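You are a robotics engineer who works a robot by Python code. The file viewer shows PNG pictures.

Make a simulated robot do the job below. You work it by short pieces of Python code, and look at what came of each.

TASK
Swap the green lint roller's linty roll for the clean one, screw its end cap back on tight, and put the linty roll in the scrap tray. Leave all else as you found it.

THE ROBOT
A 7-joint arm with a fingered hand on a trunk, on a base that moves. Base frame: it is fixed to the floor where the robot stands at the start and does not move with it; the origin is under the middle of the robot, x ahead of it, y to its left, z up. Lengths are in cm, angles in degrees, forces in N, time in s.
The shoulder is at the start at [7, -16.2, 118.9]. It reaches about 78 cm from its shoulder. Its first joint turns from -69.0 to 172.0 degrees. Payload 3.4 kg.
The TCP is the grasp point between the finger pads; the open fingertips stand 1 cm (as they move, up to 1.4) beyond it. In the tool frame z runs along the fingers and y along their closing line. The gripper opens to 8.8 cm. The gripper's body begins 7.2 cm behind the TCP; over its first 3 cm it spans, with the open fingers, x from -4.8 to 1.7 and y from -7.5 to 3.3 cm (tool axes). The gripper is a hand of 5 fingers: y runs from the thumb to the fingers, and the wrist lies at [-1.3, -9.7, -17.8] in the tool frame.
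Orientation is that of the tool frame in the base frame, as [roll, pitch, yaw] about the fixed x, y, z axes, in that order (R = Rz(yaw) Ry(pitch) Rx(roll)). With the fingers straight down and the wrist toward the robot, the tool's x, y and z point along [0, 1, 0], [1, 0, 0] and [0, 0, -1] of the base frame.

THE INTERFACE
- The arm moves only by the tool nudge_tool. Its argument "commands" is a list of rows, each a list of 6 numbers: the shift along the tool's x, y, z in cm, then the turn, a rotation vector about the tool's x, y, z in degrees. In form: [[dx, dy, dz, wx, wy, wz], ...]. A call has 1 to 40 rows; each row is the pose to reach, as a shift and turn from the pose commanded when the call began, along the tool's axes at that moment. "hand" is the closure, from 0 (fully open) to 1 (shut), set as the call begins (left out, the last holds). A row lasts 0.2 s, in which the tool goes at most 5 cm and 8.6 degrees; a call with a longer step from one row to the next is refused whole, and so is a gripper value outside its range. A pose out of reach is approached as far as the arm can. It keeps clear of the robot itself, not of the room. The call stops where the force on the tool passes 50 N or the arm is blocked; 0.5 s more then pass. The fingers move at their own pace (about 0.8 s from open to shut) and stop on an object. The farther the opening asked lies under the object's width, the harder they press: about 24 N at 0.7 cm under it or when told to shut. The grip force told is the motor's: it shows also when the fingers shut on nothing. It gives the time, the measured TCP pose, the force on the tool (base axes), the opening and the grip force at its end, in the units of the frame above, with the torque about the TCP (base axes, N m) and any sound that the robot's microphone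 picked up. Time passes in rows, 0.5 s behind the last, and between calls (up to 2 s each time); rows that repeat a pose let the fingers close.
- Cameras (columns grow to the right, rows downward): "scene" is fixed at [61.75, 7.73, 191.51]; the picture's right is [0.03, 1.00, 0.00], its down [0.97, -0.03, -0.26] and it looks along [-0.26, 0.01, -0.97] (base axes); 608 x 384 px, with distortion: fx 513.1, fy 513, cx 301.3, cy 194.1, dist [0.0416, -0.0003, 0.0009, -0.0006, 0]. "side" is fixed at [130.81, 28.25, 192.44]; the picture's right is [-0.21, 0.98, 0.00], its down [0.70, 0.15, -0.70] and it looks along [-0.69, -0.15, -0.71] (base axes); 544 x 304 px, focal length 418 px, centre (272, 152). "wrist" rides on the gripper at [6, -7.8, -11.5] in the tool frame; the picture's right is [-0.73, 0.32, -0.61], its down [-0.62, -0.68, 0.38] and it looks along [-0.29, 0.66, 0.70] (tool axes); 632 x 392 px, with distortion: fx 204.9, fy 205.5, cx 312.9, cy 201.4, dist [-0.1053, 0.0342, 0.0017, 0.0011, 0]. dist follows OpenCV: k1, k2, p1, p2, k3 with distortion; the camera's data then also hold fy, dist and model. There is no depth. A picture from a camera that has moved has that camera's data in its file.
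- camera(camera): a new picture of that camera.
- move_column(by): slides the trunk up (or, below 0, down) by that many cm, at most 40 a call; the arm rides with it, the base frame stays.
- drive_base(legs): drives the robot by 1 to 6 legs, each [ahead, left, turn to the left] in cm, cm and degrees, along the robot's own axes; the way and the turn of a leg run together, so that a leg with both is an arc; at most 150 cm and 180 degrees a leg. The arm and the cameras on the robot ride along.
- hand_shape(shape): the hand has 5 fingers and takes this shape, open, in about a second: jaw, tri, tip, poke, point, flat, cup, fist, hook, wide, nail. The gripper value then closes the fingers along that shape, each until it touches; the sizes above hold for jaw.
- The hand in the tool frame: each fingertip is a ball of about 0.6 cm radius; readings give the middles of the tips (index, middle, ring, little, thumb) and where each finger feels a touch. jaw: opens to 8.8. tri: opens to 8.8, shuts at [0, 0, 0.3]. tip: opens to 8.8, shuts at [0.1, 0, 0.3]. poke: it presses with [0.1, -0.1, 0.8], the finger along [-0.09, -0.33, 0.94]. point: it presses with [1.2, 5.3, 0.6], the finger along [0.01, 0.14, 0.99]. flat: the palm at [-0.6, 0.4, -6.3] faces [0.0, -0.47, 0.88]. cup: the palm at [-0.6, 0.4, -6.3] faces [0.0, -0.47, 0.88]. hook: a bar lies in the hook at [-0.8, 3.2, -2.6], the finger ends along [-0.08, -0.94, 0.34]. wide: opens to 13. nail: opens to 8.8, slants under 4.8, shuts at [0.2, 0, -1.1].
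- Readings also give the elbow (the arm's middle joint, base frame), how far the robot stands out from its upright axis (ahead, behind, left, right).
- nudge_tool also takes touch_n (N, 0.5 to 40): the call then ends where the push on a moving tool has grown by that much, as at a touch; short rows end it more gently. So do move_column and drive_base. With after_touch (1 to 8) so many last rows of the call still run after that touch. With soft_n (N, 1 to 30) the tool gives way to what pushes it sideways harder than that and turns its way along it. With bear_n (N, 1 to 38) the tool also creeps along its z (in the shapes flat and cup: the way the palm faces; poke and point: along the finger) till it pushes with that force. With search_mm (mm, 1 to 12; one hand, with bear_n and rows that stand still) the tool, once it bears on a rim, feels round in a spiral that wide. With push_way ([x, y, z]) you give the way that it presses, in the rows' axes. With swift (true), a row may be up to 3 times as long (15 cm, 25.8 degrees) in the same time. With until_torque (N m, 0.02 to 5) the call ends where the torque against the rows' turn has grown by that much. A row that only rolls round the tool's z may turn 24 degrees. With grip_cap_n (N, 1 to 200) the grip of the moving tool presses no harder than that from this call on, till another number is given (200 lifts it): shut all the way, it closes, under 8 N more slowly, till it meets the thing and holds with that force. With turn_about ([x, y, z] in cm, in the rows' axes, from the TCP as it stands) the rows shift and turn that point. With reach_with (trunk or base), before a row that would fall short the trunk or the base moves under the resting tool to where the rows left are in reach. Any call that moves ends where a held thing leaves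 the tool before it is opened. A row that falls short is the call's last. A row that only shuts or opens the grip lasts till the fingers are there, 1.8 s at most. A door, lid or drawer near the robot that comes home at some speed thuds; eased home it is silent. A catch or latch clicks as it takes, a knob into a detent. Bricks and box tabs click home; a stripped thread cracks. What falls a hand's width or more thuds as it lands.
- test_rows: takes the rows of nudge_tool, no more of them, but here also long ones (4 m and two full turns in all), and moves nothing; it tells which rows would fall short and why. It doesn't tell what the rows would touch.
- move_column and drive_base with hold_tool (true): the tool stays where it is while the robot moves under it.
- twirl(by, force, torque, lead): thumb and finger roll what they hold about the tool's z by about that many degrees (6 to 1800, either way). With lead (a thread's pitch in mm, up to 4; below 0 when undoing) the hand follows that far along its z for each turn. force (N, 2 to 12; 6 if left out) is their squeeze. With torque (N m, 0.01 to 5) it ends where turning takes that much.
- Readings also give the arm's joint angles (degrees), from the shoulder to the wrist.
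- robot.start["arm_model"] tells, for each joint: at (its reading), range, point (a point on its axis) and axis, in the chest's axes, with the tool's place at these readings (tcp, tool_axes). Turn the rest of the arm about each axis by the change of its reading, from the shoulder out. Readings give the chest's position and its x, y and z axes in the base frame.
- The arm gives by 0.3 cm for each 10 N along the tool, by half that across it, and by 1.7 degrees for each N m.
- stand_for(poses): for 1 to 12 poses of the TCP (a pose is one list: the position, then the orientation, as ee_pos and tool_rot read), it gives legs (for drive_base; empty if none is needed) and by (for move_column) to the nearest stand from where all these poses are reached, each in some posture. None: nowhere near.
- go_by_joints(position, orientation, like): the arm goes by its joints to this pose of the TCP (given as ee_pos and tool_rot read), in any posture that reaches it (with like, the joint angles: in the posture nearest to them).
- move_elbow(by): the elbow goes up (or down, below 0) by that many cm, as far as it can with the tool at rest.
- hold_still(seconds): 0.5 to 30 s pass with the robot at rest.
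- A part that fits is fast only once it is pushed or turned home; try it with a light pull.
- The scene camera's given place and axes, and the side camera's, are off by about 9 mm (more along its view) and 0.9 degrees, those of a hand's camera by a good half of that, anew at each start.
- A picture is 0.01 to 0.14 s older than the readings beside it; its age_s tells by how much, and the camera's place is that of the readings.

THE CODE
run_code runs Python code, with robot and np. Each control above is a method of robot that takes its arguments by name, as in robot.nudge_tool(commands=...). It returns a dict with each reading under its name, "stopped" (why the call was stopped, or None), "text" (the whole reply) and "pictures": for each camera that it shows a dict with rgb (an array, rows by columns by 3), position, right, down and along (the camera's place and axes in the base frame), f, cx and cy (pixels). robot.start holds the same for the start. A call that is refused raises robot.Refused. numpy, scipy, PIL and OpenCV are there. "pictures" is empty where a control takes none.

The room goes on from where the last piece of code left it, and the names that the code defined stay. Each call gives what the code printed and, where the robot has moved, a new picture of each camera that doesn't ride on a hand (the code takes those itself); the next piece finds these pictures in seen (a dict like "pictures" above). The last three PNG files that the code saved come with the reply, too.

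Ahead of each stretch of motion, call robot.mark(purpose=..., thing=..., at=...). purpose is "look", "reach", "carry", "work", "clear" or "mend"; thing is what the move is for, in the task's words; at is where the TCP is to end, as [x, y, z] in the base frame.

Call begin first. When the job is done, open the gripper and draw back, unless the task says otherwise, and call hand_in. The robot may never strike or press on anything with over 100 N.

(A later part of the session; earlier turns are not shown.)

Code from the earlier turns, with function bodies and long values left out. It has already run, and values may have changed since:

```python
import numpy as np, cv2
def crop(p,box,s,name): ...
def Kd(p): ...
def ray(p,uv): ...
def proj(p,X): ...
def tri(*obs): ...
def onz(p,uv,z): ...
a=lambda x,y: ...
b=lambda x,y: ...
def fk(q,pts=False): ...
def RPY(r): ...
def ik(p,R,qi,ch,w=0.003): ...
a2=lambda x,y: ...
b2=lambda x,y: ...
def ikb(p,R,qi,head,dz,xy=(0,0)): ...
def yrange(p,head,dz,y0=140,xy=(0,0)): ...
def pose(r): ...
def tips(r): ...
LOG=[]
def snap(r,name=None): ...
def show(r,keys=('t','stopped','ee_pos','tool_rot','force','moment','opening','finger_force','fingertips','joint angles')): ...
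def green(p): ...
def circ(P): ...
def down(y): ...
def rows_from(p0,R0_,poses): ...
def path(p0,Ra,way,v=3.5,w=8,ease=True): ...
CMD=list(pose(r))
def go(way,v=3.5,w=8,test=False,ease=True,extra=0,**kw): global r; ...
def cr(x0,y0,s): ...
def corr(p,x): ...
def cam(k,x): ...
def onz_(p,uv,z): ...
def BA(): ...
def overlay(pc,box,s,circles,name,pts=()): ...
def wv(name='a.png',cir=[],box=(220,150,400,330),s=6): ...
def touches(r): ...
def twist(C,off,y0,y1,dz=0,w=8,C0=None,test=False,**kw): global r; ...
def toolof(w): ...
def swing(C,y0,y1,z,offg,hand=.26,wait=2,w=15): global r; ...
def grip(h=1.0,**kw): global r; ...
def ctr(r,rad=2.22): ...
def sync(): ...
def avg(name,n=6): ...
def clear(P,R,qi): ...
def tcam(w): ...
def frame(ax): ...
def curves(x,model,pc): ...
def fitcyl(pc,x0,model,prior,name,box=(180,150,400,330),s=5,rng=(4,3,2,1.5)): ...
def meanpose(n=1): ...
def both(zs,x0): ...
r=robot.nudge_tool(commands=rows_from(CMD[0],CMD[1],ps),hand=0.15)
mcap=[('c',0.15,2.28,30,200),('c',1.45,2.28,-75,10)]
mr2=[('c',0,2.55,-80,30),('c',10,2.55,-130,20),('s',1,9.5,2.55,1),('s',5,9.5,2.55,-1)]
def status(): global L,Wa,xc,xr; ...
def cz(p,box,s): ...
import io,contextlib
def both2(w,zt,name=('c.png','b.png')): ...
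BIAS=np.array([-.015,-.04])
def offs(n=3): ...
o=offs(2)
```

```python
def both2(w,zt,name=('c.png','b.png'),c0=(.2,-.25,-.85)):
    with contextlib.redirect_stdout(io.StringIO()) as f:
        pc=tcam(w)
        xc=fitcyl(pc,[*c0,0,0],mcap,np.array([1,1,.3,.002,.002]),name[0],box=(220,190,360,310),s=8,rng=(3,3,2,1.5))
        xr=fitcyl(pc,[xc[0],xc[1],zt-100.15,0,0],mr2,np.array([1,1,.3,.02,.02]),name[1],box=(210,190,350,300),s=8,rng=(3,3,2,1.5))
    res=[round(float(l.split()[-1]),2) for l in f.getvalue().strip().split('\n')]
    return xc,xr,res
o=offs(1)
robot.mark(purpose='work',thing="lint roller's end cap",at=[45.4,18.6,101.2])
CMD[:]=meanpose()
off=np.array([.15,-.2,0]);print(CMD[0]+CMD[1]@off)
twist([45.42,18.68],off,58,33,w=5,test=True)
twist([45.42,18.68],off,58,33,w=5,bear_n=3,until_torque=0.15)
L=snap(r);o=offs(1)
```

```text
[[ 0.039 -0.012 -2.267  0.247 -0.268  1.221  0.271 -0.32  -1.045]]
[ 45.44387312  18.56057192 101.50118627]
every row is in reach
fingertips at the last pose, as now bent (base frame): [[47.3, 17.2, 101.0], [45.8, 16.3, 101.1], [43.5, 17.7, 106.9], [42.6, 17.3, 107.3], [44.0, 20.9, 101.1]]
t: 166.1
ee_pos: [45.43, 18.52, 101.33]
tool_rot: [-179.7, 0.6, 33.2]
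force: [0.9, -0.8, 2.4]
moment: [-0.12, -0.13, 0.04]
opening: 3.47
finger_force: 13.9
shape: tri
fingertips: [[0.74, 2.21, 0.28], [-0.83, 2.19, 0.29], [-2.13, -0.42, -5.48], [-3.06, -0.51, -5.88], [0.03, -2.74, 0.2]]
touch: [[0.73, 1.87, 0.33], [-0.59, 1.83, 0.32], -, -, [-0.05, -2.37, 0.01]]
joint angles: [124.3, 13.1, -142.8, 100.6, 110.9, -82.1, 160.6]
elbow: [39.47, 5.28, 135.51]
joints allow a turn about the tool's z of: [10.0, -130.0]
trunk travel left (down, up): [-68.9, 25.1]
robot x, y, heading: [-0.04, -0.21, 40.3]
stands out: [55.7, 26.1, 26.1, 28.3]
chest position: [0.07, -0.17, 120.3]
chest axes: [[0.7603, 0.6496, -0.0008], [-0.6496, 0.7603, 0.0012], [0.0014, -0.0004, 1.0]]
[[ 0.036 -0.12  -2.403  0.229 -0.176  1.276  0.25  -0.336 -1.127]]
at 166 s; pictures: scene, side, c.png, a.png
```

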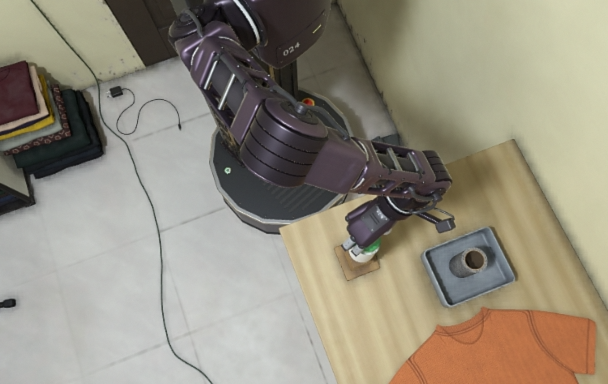

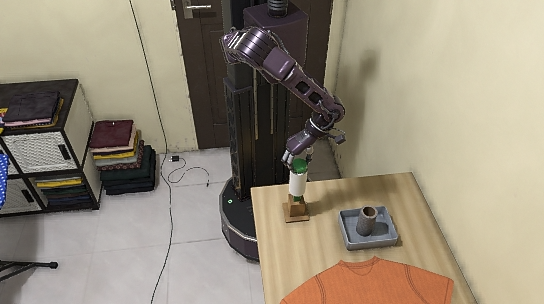

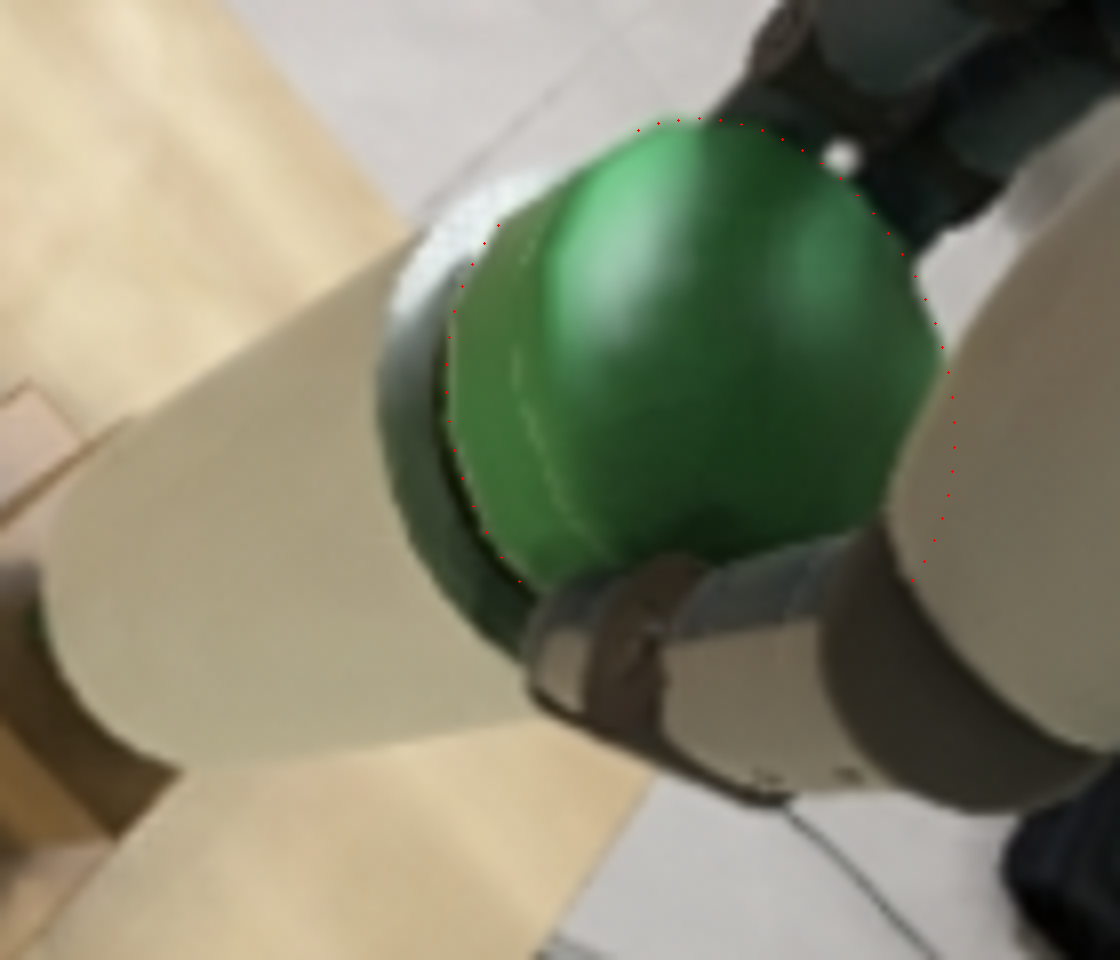

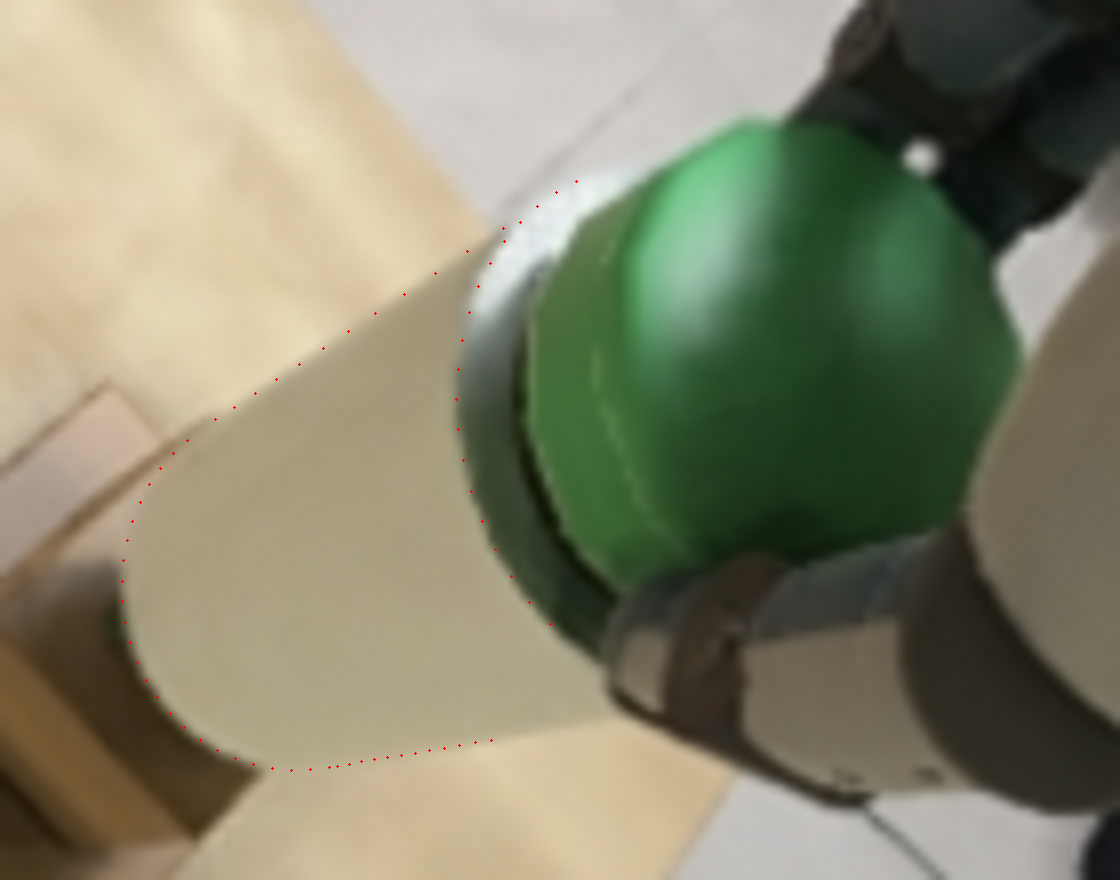

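```python
CMD[:]=meanpose()
swing([45.40,18.65],33,243,101.65,np.array([0.1,-.2,0]),wait=3)
L=snap(r);o=offs(1)
```

```text
t: 171.3
ee_pos: [45.45, 18.94, 101.6]
tool_rot: [179.8, 0.5, -116.9]
force: [0.0, -1.5, 0.0]
moment: [-0.01, 0.01, 0.0]
opening: 6.65
finger_force: 0.0
shape: tri
fingertips: [[0.76, 3.82, 0.21], [-0.65, 3.93, 0.38], [-2.11, -0.62, -4.66], [-3.04, -0.7, -5.11], [0.03, -3.97, 0.27]]
joint angles: [100.1, 47.8, -107.9, 88.1, 134.6, -72.0, -83.5]
elbow: [46.46, -9.21, 123.68]
joints allow a turn about the tool's z of: [60.0, -30.0]
trunk travel left (down, up): [-68.9, 25.1]
robot x, y, heading: [-0.04, -0.21, 40.3]
stands out: [56.9, 26.1, 26.1, 44.6]
chest position: [0.3, -0.12, 120.45]
chest axes: [[0.7603, 0.6496, -0.0009], [-0.6496, 0.7603, 0.0016], [0.0017, -0.0006, 1.0]]
[[-0.069  0.077 -2.097  0.203 -0.297  1.226  0.118 -0.26  -0.871]]
at 171 s; pictures: scene, side, c.png, a.png
```

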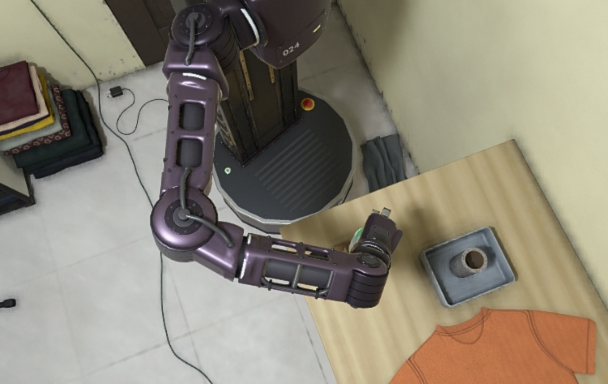

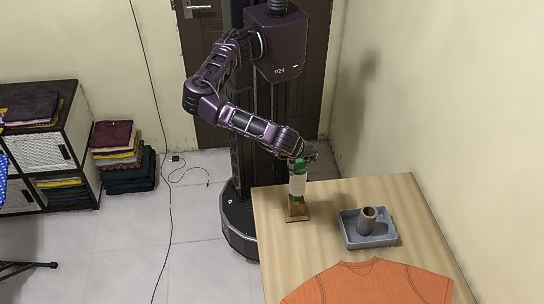

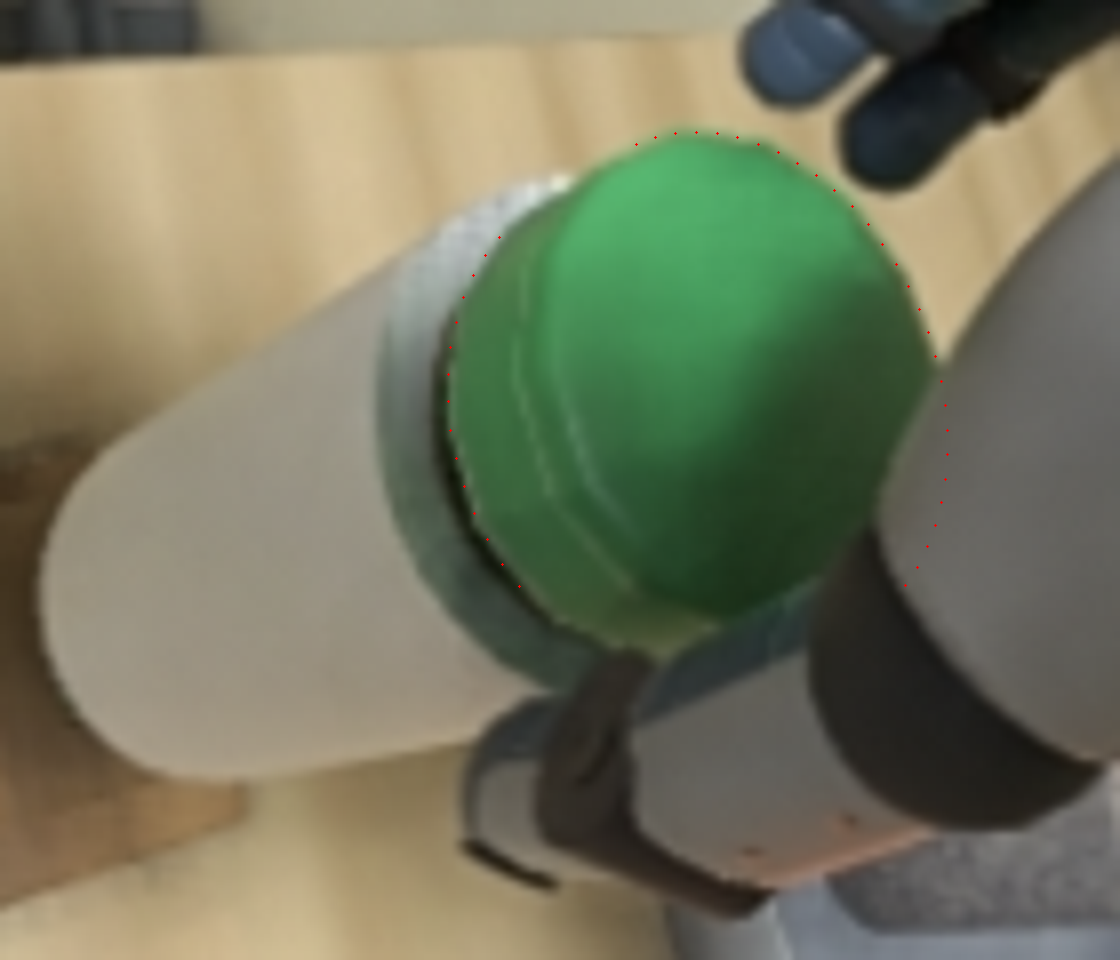

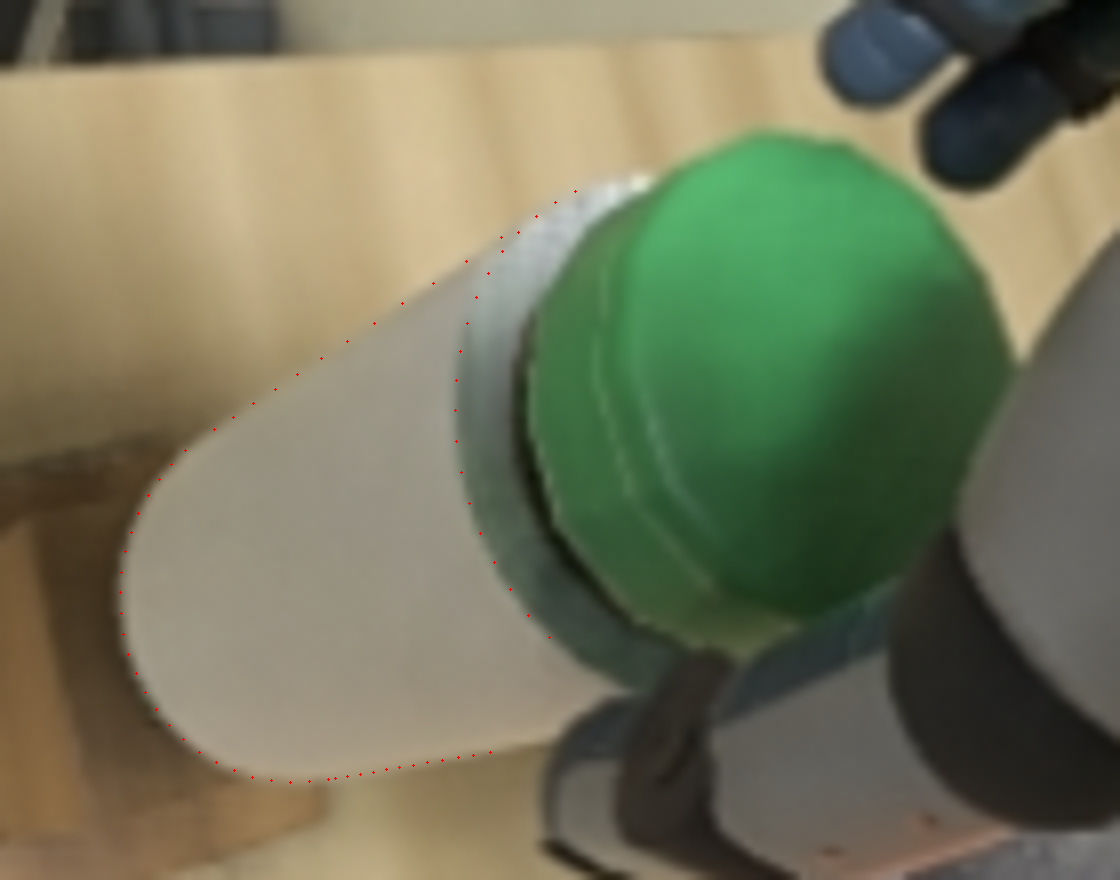

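```python
def gap():
    w=avg('wrist',3);xc,xr,res=both2(w,r['ee_pos'][2],('c.png','a.png'))
    pc=tcam(w);th=np.radians(-52);e=np.array([np.cos(th),np.sin(th),0])
    g=np.linalg.norm(proj(pc,xc[:3]+2.28*e+[0,0,1.45])-proj(pc,xr[:3]+2.55*e))
    print('cap',xc[:3].round(2),'roll',xr.round(3),'dz',round(xr[2]-xc[2],2),'gap px',round(g,2),res);return xc,xr
xc,xr=gap()
grip()
off=np.array([.15,-.22,0])
twist([45.40,18.67],off,243,45,w=8,bear_n=2.5,until_torque=0.15)
L=snap(r);xc,xr=gap()
```

```text
cap [ 0.12 -0.26 -0.87] roll [ 2.030e-01 -2.970e-01  1.224e+00  3.000e-03  1.000e-03] dz 2.09 gap px 9.5 [0.09, 0.08]
t: 172.8
ee_pos: [45.47, 18.93, 101.58]
tool_rot: [179.9, 0.4, -117.1]
force: [0.2, 0.1, -0.4]
mean force: [-0.28, 0.09, -0.24]
moment: [-0.01, 0.02, 0.01]
opening: 3.73
finger_force: 9.3
shape: tri
fingertips: [[0.71, 2.25, 0.28], [-0.66, 2.23, 0.34], [-2.07, -0.51, -4.76], [-3.18, -0.74, -5.31], [0.02, -2.93, 0.18]]
touch: [[0.64, 1.87, 0.3], [-0.61, 1.81, 0.28], -, -, [0.08, -2.5, 0.15]]
joint angles: [100.2, 47.9, -107.9, 88.1, 134.6, -72.0, -83.4]
elbow: [46.46, -9.21, 123.68]
joints allow a turn about the tool's z of: [60.0, -30.0]
trunk travel left (down, up): [-68.9, 25.1]
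robot x, y, heading: [-0.04, -0.21, 40.3]
stands out: [56.9, 26.1, 26.1, 44.6]
chest position: [0.32, -0.13, 120.43]
chest axes: [[0.7602, 0.6496, -0.001], [-0.6496, 0.7602, 0.0017], [0.0019, -0.0007, 1.0]]
t: 178.4
ee_pos: [45.6, 18.42, 101.3]
tool_rot: [-179.8, -0.4, 45.1]
force: [-1.3, 0.0, 1.6]
moment: [-0.02, -0.04, 0.03]
opening: 3.52
finger_force: 13.7
shape: tri
fingertips: [[0.77, 2.24, 0.25], [-0.83, 2.11, 0.32], [-2.04, -0.41, -5.49], [-3.01, -0.43, -5.97], [0.04, -2.69, 0.2]]
touch: [[0.65, 2.03, 0.3], [-0.7, 1.8, 0.25], -, -, [0.09, -2.42, 0.19]]
joint angles: [123.8, 16.8, -139.6, 106.5, 100.4, -82.0, 157.7]
elbow: [40.29, 3.89, 135.37]
joints allow a turn about the tool's z of: [20.0, -120.0]
trunk travel left (down, up): [-68.9, 25.1]
robot x, y, heading: [-0.04, -0.21, 40.3]
stands out: [53.6, 26.1, 26.1, 30.2]
chest position: [0.13, -0.14, 120.46]
chest axes: [[0.7603, 0.6496, -0.0007], [-0.6496, 0.7603, 0.0008], [0.0011, -0.0002, 1.0]]
cap [ 0.19 -0.33 -1.05] roll [ 0.18  -0.2    1.152 -0.013  0.   ] dz 2.2 gap px 7.92 [0.09, 0.09]
at 178 s; pictures: scene, side, c.png, a.png
```

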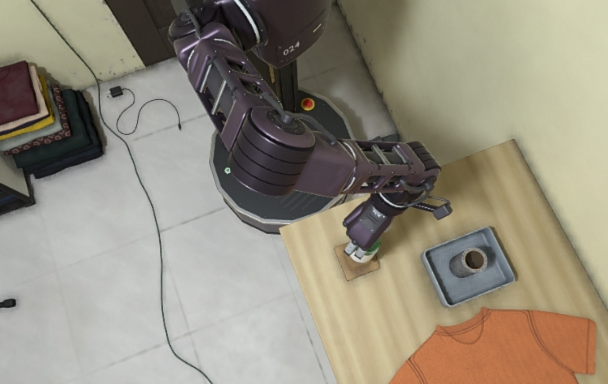

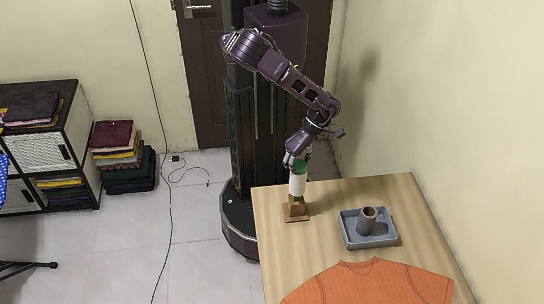

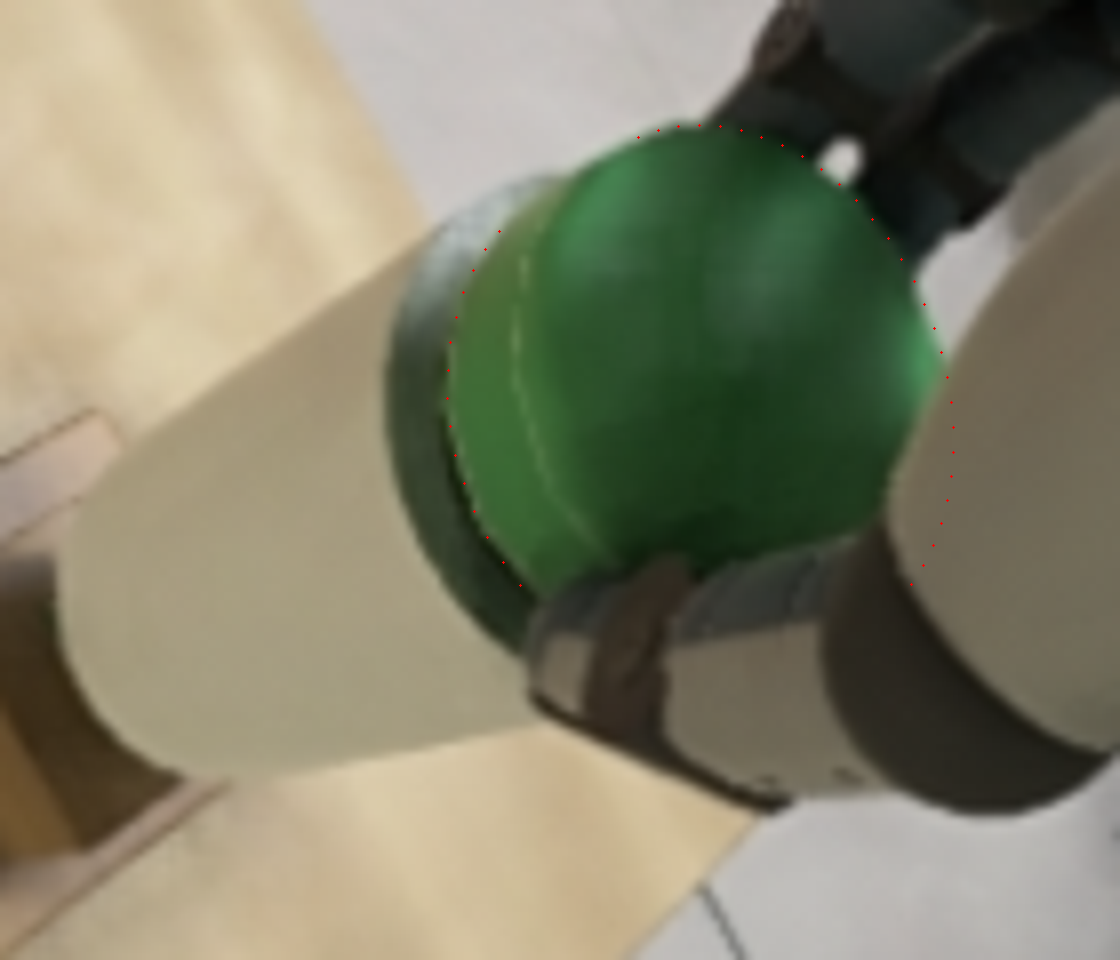

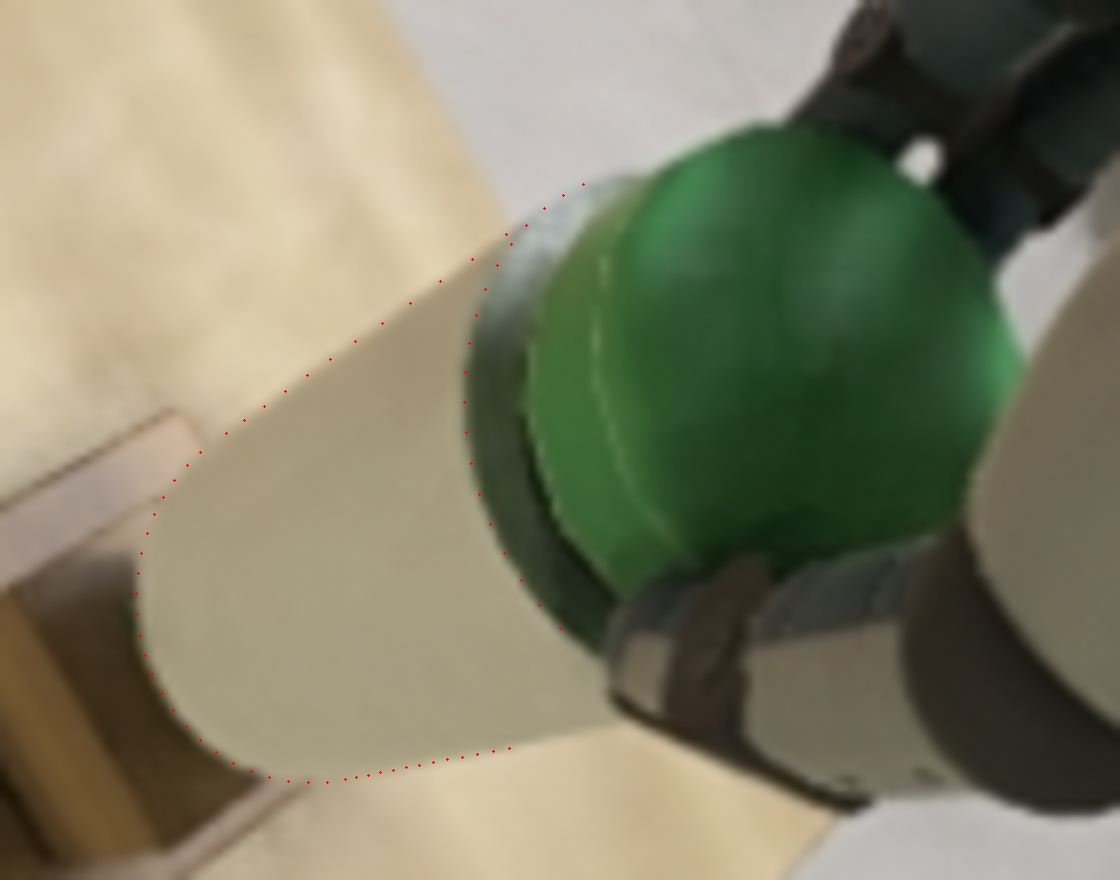

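```python
def brief(r): print({k:r.get(k) for k in('t','stopped','ee_pos','tool_rot','force','moment','finger_force')},[l for l in r['text'].split('\n') if 'sound' in l or 'stopped' in l or 'short' in l or 'heard' in l])
_show=show; show=brief
def stroke(z,y0=45,cap=14,tq=.15):
    global xc,xr,L
    CMD[:]=meanpose()
    swing([45.40,18.65],y0,243,z,np.array([0.1,-.2,0]),wait=2)
    xc,xr=gap()
    grip(grip_cap_n=cap)
    twist([45.40,18.67],np.array([.15,-.22,0]),243,45,w=8,bear_n=2.5,until_torque=tq)
    L=snap(r);xc,xr=gap()
stroke(101.55)
if not r['stopped']: stroke(101.45)
```

```text
{'t': 183.3, 'stopped': None, 'ee_pos': [45.35, 18.95, 101.46], 'tool_rot': [180.0, 0.1, -117.2], 'force': [0.3, 0.2, 0.4], 'moment': [-0.01, 0.0, -0.02], 'finger_force': 0.1} []
cap [ 0.05 -0.3  -0.83] roll [ 0.127 -0.319  1.166 -0.004  0.004] dz 2.0 gap px 8.53 [0.09, 0.09]
{'t': 185.9, 'stopped': None, 'ee_pos': [45.38, 18.97, 101.46], 'tool_rot': [179.7, -0.1, -117.3], 'force': [-1.4, -0.1, -0.7], 'moment': [0.06, 0.1, 0.01], 'finger_force': 14.2} []
{'t': 191.5, 'stopped': None, 'ee_pos': [45.37, 18.41, 101.36], 'tool_rot': [179.9, 0.1, 44.6], 'force': [0.7, -0.4, 2.6], 'moment': [-0.1, -0.13, 0.04], 'finger_force': 13.8} []
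cap [ 0.07 -0.39 -0.97] roll [ 0.077 -0.298  1.138  0.013 -0.002] dz 2.1 gap px 7.63 [0.11, 0.08]
{'t': 196.5, 'stopped': None, 'ee_pos': [45.3, 18.92, 101.48], 'tool_rot': [179.6, 0.1, -117.0], 'force': [-0.8, 0.7, -1.0], 'moment': [0.0, -0.03, -0.02], 'finger_force': 0.0} []
cap [ 0.01 -0.28 -0.76] roll [ 0.114 -0.36   1.04  -0.003 -0.002] dz 1.8 gap px 7.92 [0.09, 0.09]
{'t': 198.1, 'stopped': None, 'ee_pos': [45.32, 18.91, 101.45], 'tool_rot': [179.6, 0.1, -117.1], 'force': [0.2, -0.3, -0.4], 'moment': [0.02, -0.01, -0.06], 'finger_force': 13.8} []
{'t': 203.7, 'stopped': None, 'ee_pos': [45.36, 18.39, 101.36], 'tool_rot': [-179.9, -0.3, 45.0], 'force': [1.2, 0.5, 2.2], 'moment': [-0.06, -0.04, 0.03], 'finger_force': 14.5} []
cap [-0.05 -0.21 -0.87] roll [-0.044 -0.112  1.104  0.005 -0.008] dz 1.98 gap px 6.7 [0.18, 0.09]
at 204 s; pictures: scene, side, c.png, a.png
```

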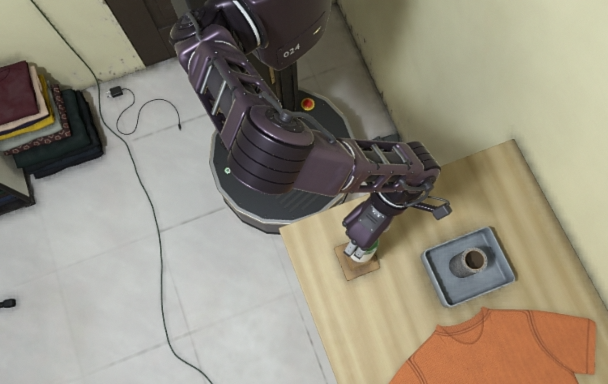

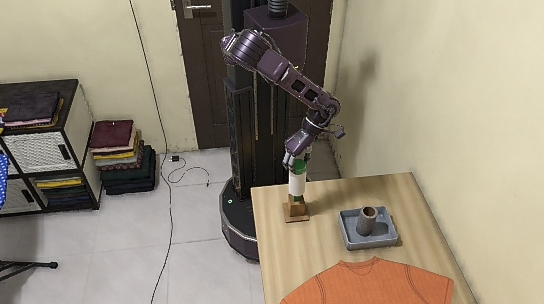

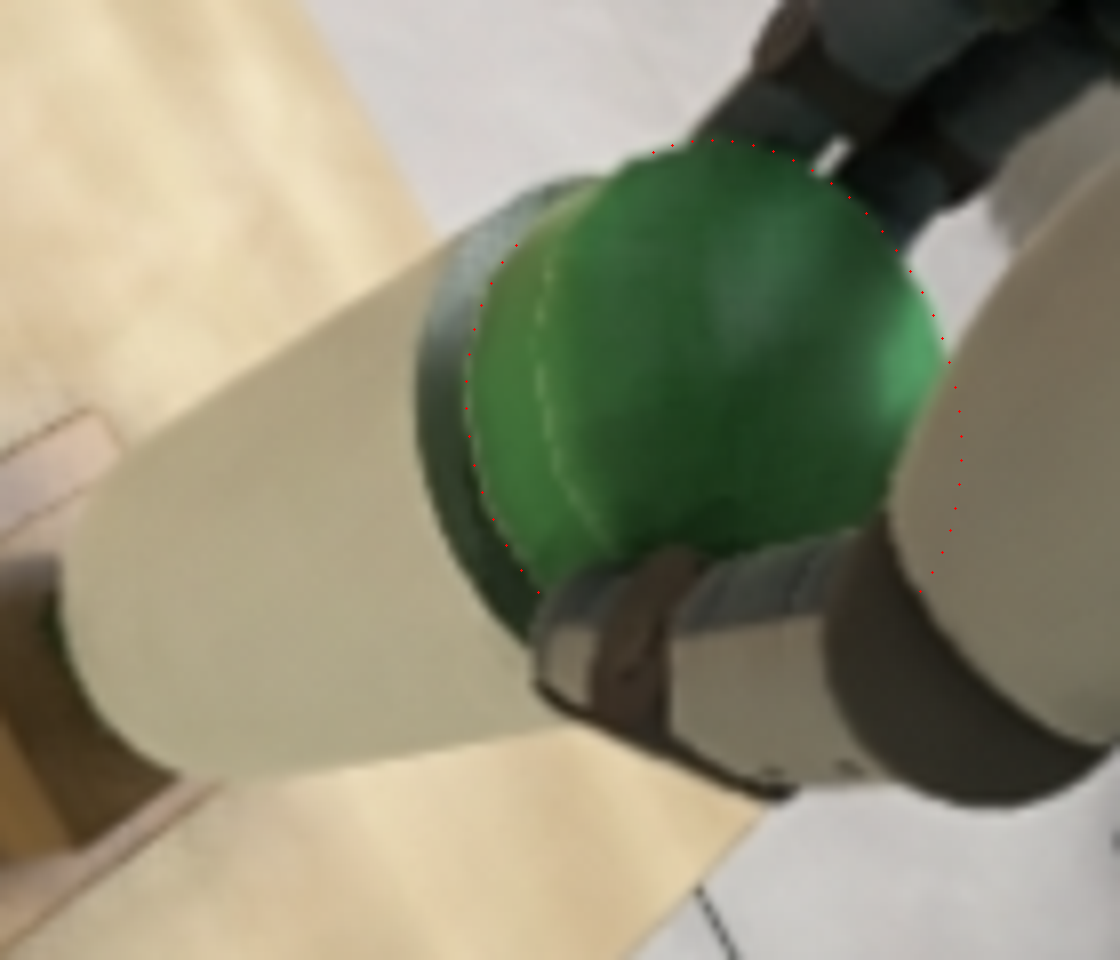

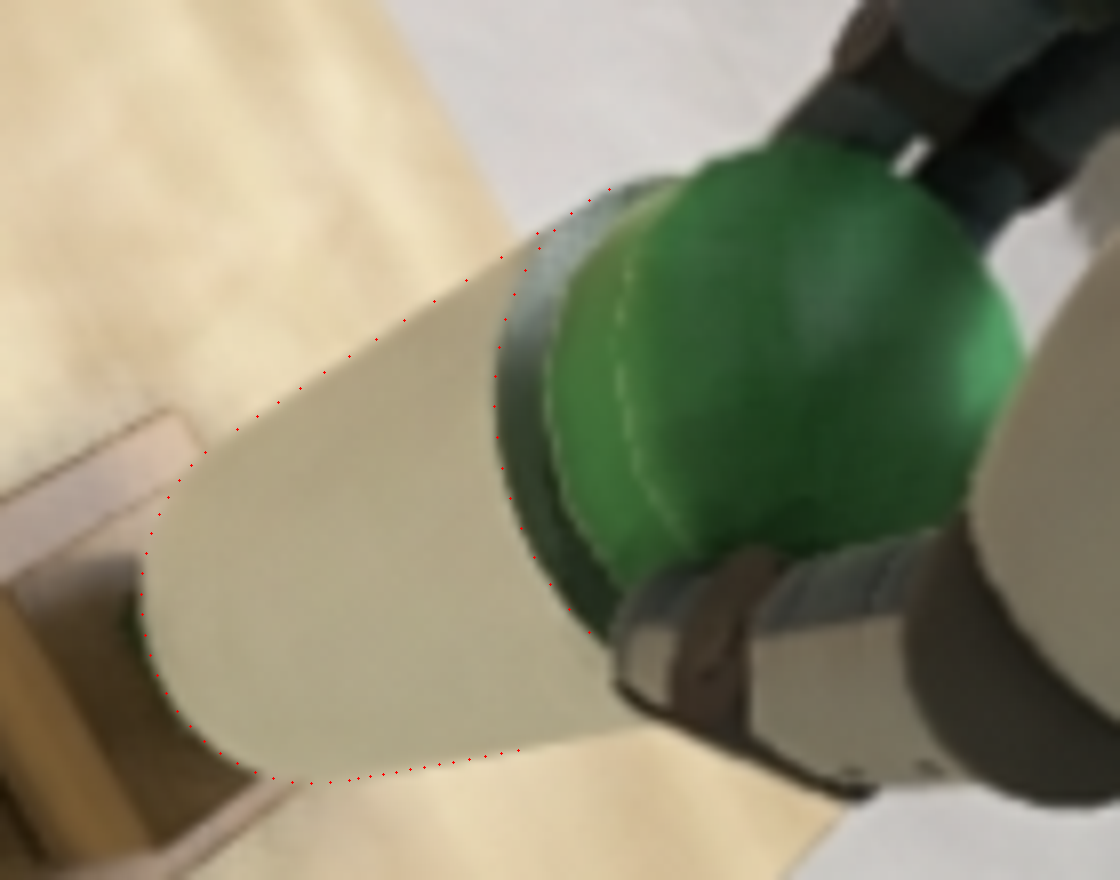

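```python
stroke(101.35)
if not r['stopped']: stroke(101.25,cap=200,tq=.2)
```

```text
{'t': 208.4, 'stopped': None, 'ee_pos': [45.15, 18.85, 101.25], 'tool_rot': [179.7, -0.2, -116.8], 'force': [0.4, 0.3, -0.2], 'moment': [0.01, 0.01, -0.01], 'finger_force': 0.1} []
cap [ 0.01 -0.31 -0.85] roll [ 0.113 -0.364  0.923 -0.008 -0.002] dz 1.77 gap px 7.39 [0.07, 0.1]
{'t': 210.1, 'stopped': None, 'ee_pos': [45.17, 18.84, 101.22], 'tool_rot': [179.8, -0.2, -117.0], 'force': [0.5, 0.3, -0.3], 'moment': [0.04, 0.04, -0.03], 'finger_force': 9.7} []
{'t': 215.7, 'stopped': None, 'ee_pos': [45.44, 18.45, 101.06], 'tool_rot': [179.9, -0.1, 45.1], 'force': [1.7, 0.3, 1.7], 'moment': [-0.05, -0.03, 0.02], 'finger_force': 13.7} []
cap [ 0.14 -0.41 -0.97] roll [ 0.146 -0.335  0.856  0.002 -0.   ] dz 1.83 gap px 5.83 [0.15, 0.09]
{'t': 220.3, 'stopped': None, 'ee_pos': [45.36, 18.82, 101.23], 'tool_rot': [179.7, 0.0, -116.8], 'force': [0.6, 0.0, -0.3], 'moment': [0.0, -0.01, -0.01], 'finger_force': 0.0} []
cap [-0.01 -0.1  -0.63] roll [ 0.113 -0.283  0.892 -0.003 -0.001] dz 1.52 gap px 7.02 [0.1, 0.1]
{'t': 222.1, 'stopped': None, 'ee_pos': [45.31, 18.8, 101.2], 'tool_rot': [179.7, 0.0, -116.9], 'force': [-0.2, 0.8, -0.2], 'moment': [0.11, 0.19, -0.02], 'finger_force': 24.3} []
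{'t': 227.8, 'stopped': None, 'ee_pos': [45.52, 18.52, 101.0], 'tool_rot': [179.7, 0.4, 45.1], 'force': [0.7, -0.1, 1.5], 'moment': [-0.18, -0.23, 0.03], 'finger_force': 23.6} []
cap [ 0.08 -0.23 -0.87] roll [ 0.095 -0.182  0.829  0.005 -0.011] dz 1.7 gap px 5.18 [0.14, 0.09]
at 228 s; pictures: scene, side, c.png, a.png
```

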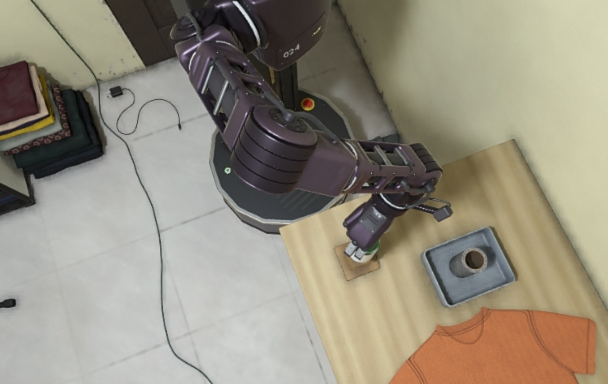

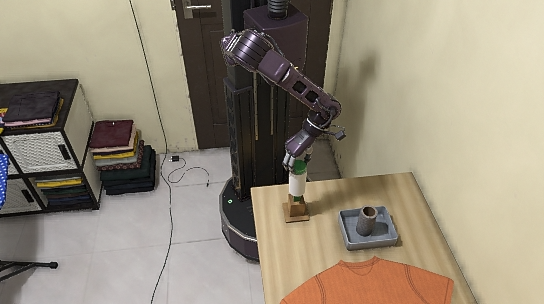

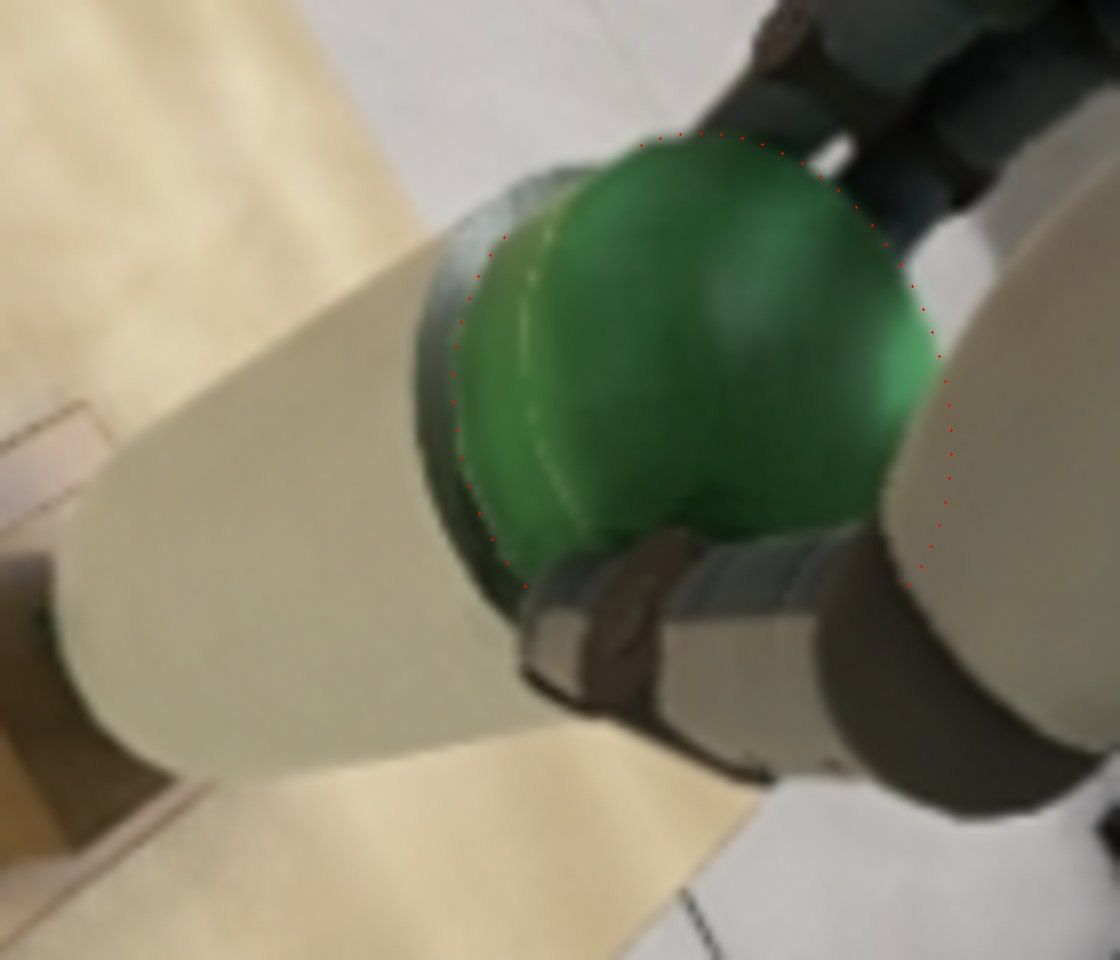

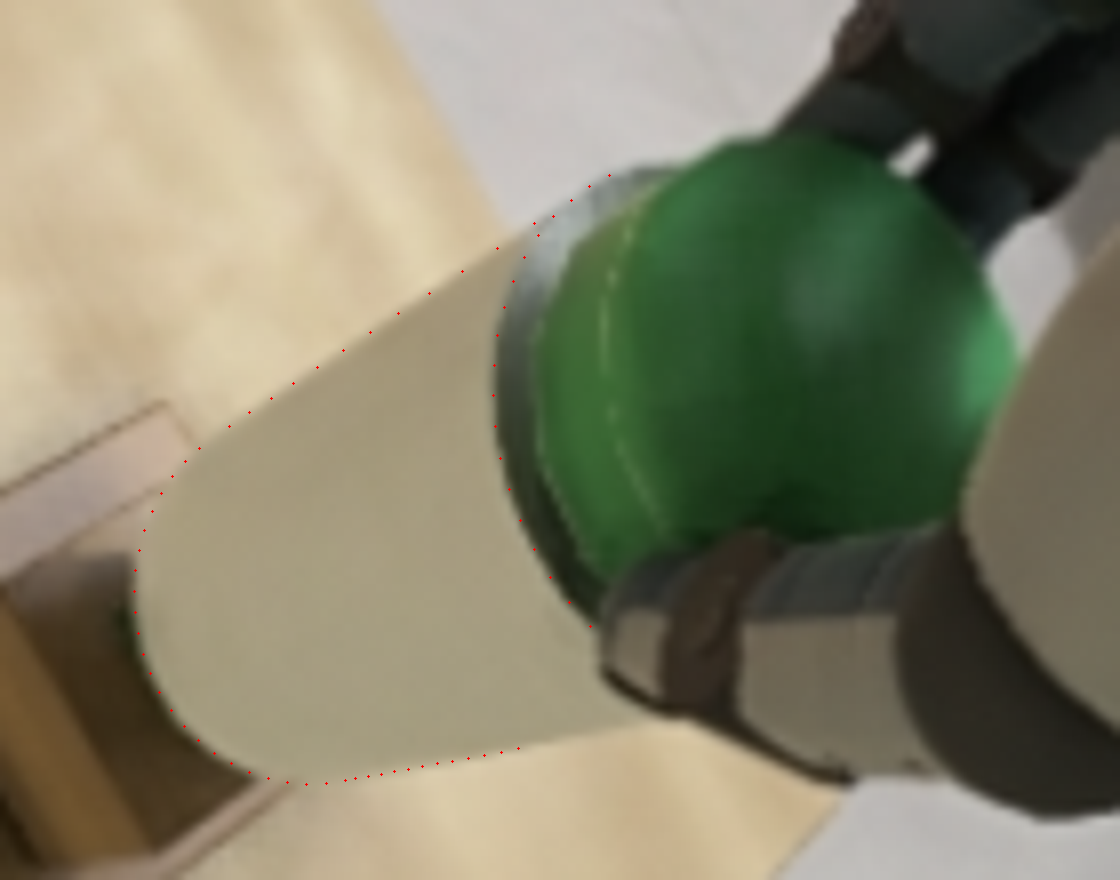

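```python
show=_show
CMD[:]=meanpose()
swing([45.40,18.65],45,235,101.15,np.array([0.1,-.2,0]),wait=2)
xc,xr=gap()
grip(grip_cap_n=200)
twist([45.40,18.67],np.array([.15,-.22,0]),235,60,w=5,dz=-.03,until_torque=.25)
L=snap(r);xc,xr=gap()
crop(avg('side'),(275,145,325,230),11,'b.png')
```

```text
t: 233.0
ee_pos: [45.39, 18.87, 101.01]
tool_rot: [179.3, 0.2, -124.8]
force: [-1.0, -1.3, -0.7]
moment: [-0.02, 0.03, 0.02]
opening: 6.71
finger_force: 0.1
shape: tri
fingertips: [[0.83, 3.93, 0.27], [-0.73, 3.75, 0.41], [-2.1, -0.67, -4.63], [-3.03, -0.68, -5.25], [0.01, -3.94, 0.34]]
joint angles: [99.5, 50.7, -106.3, 91.2, 132.6, -67.8, -75.9]
elbow: [46.84, -10.55, 122.76]
joints allow a turn about the tool's z of: [210.0, -40.0]
trunk travel left (down, up): [-68.4, 25.6]
robot x, y, heading: [-0.04, -0.21, 40.3]
stands out: [55.6, 26.1, 26.1, 45.6]
chest position: [0.15, -0.15, 119.78]
chest axes: [[0.7602, 0.6496, -0.0009], [-0.6496, 0.7602, 0.0018], [0.0018, -0.0008, 1.0]]
cap [-0.04 -0.13 -0.78] roll [ 0.08  -0.222  0.702 -0.001 -0.008] dz 1.49 gap px 5.72 [0.09, 0.1]
t: 235.0
ee_pos: [45.37, 18.87, 100.95]
tool_rot: [179.3, 0.2, -124.8]
force: [0.1, 0.0, 1.4]
mean force: [0.05, 0.02, 0.02]
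moment: [-0.02, 0.08, 0.03]
opening: 3.24
finger_force: 24.3
shape: tri
fingertips: [[0.7, 2.2, 0.31], [-0.91, 2.15, 0.28], [-2.16, -0.65, -4.94], [-2.99, -0.64, -5.54], [0.17, -2.56, 0.19]]
touch: [[0.53, 2.05, 0.23], [-0.83, 1.91, 0.32], -, -, [0.04, -2.29, 0.11]]
joint angles: [99.5, 50.7, -106.3, 91.2, 132.6, -67.8, -75.9]
elbow: [46.84, -10.55, 122.76]
joints allow a turn about the tool's z of: [210.0, -40.0]
trunk travel left (down, up): [-68.4, 25.6]
robot x, y, heading: [-0.04, -0.21, 40.3]
stands out: [55.6, 26.1, 26.1, 45.6]
chest position: [0.16, -0.15, 119.78]
chest axes: [[0.7603, 0.6496, -0.0009], [-0.6496, 0.7603, 0.0018], [0.0019, -0.0008, 1.0]]
t: 239.3
ee_pos: [45.49, 19.0, 100.91]
tool_rot: [179.0, -0.6, 161.9]
force: [-1.3, 2.2, 0.0]
moment: [0.13, -0.02, 0.27]
opening: 3.02
finger_force: 23.7
shape: tri
fingertips: [[0.82, 2.23, 0.31], [-0.7, 2.24, 0.27], [-2.09, -0.4, -5.57], [-3.16, -0.47, -5.97], [-0.11, -2.71, 0.22]]
touch: [[0.57, 1.84, 0.28], [-0.65, 1.98, 0.28], -, -, [-0.04, -2.46, 0.04]]
joint angles: [114.2, 59.6, -122.2, 123.0, 69.5, -42.4, 41.9]
elbow: [45.15, -16.25, 125.38]
joints allow a turn about the tool's z of: [130.0, -110.0]
trunk travel left (down, up): [-68.2, 25.8]
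robot x, y, heading: [-0.04, -0.21, 40.3]
stands out: [52.1, 26.1, 26.1, 49.0]
chest position: [0.14, -0.08, 119.6]
chest axes: [[0.7602, 0.6496, -0.0005], [-0.6496, 0.7602, 0.0015], [0.0013, -0.0008, 1.0]]
stopped in row 16: the torque grew by the amount asked; the commanded pose is now the measured one
cap [ 0.42 -0.85 -1.64] roll [-0.032 -0.566  2.397  0.033 -0.015] dz 4.04 gap px 16.05 [0.01, 0.08]
at 239 s; pictures: scene, side, c.png, a.png, b.png
```

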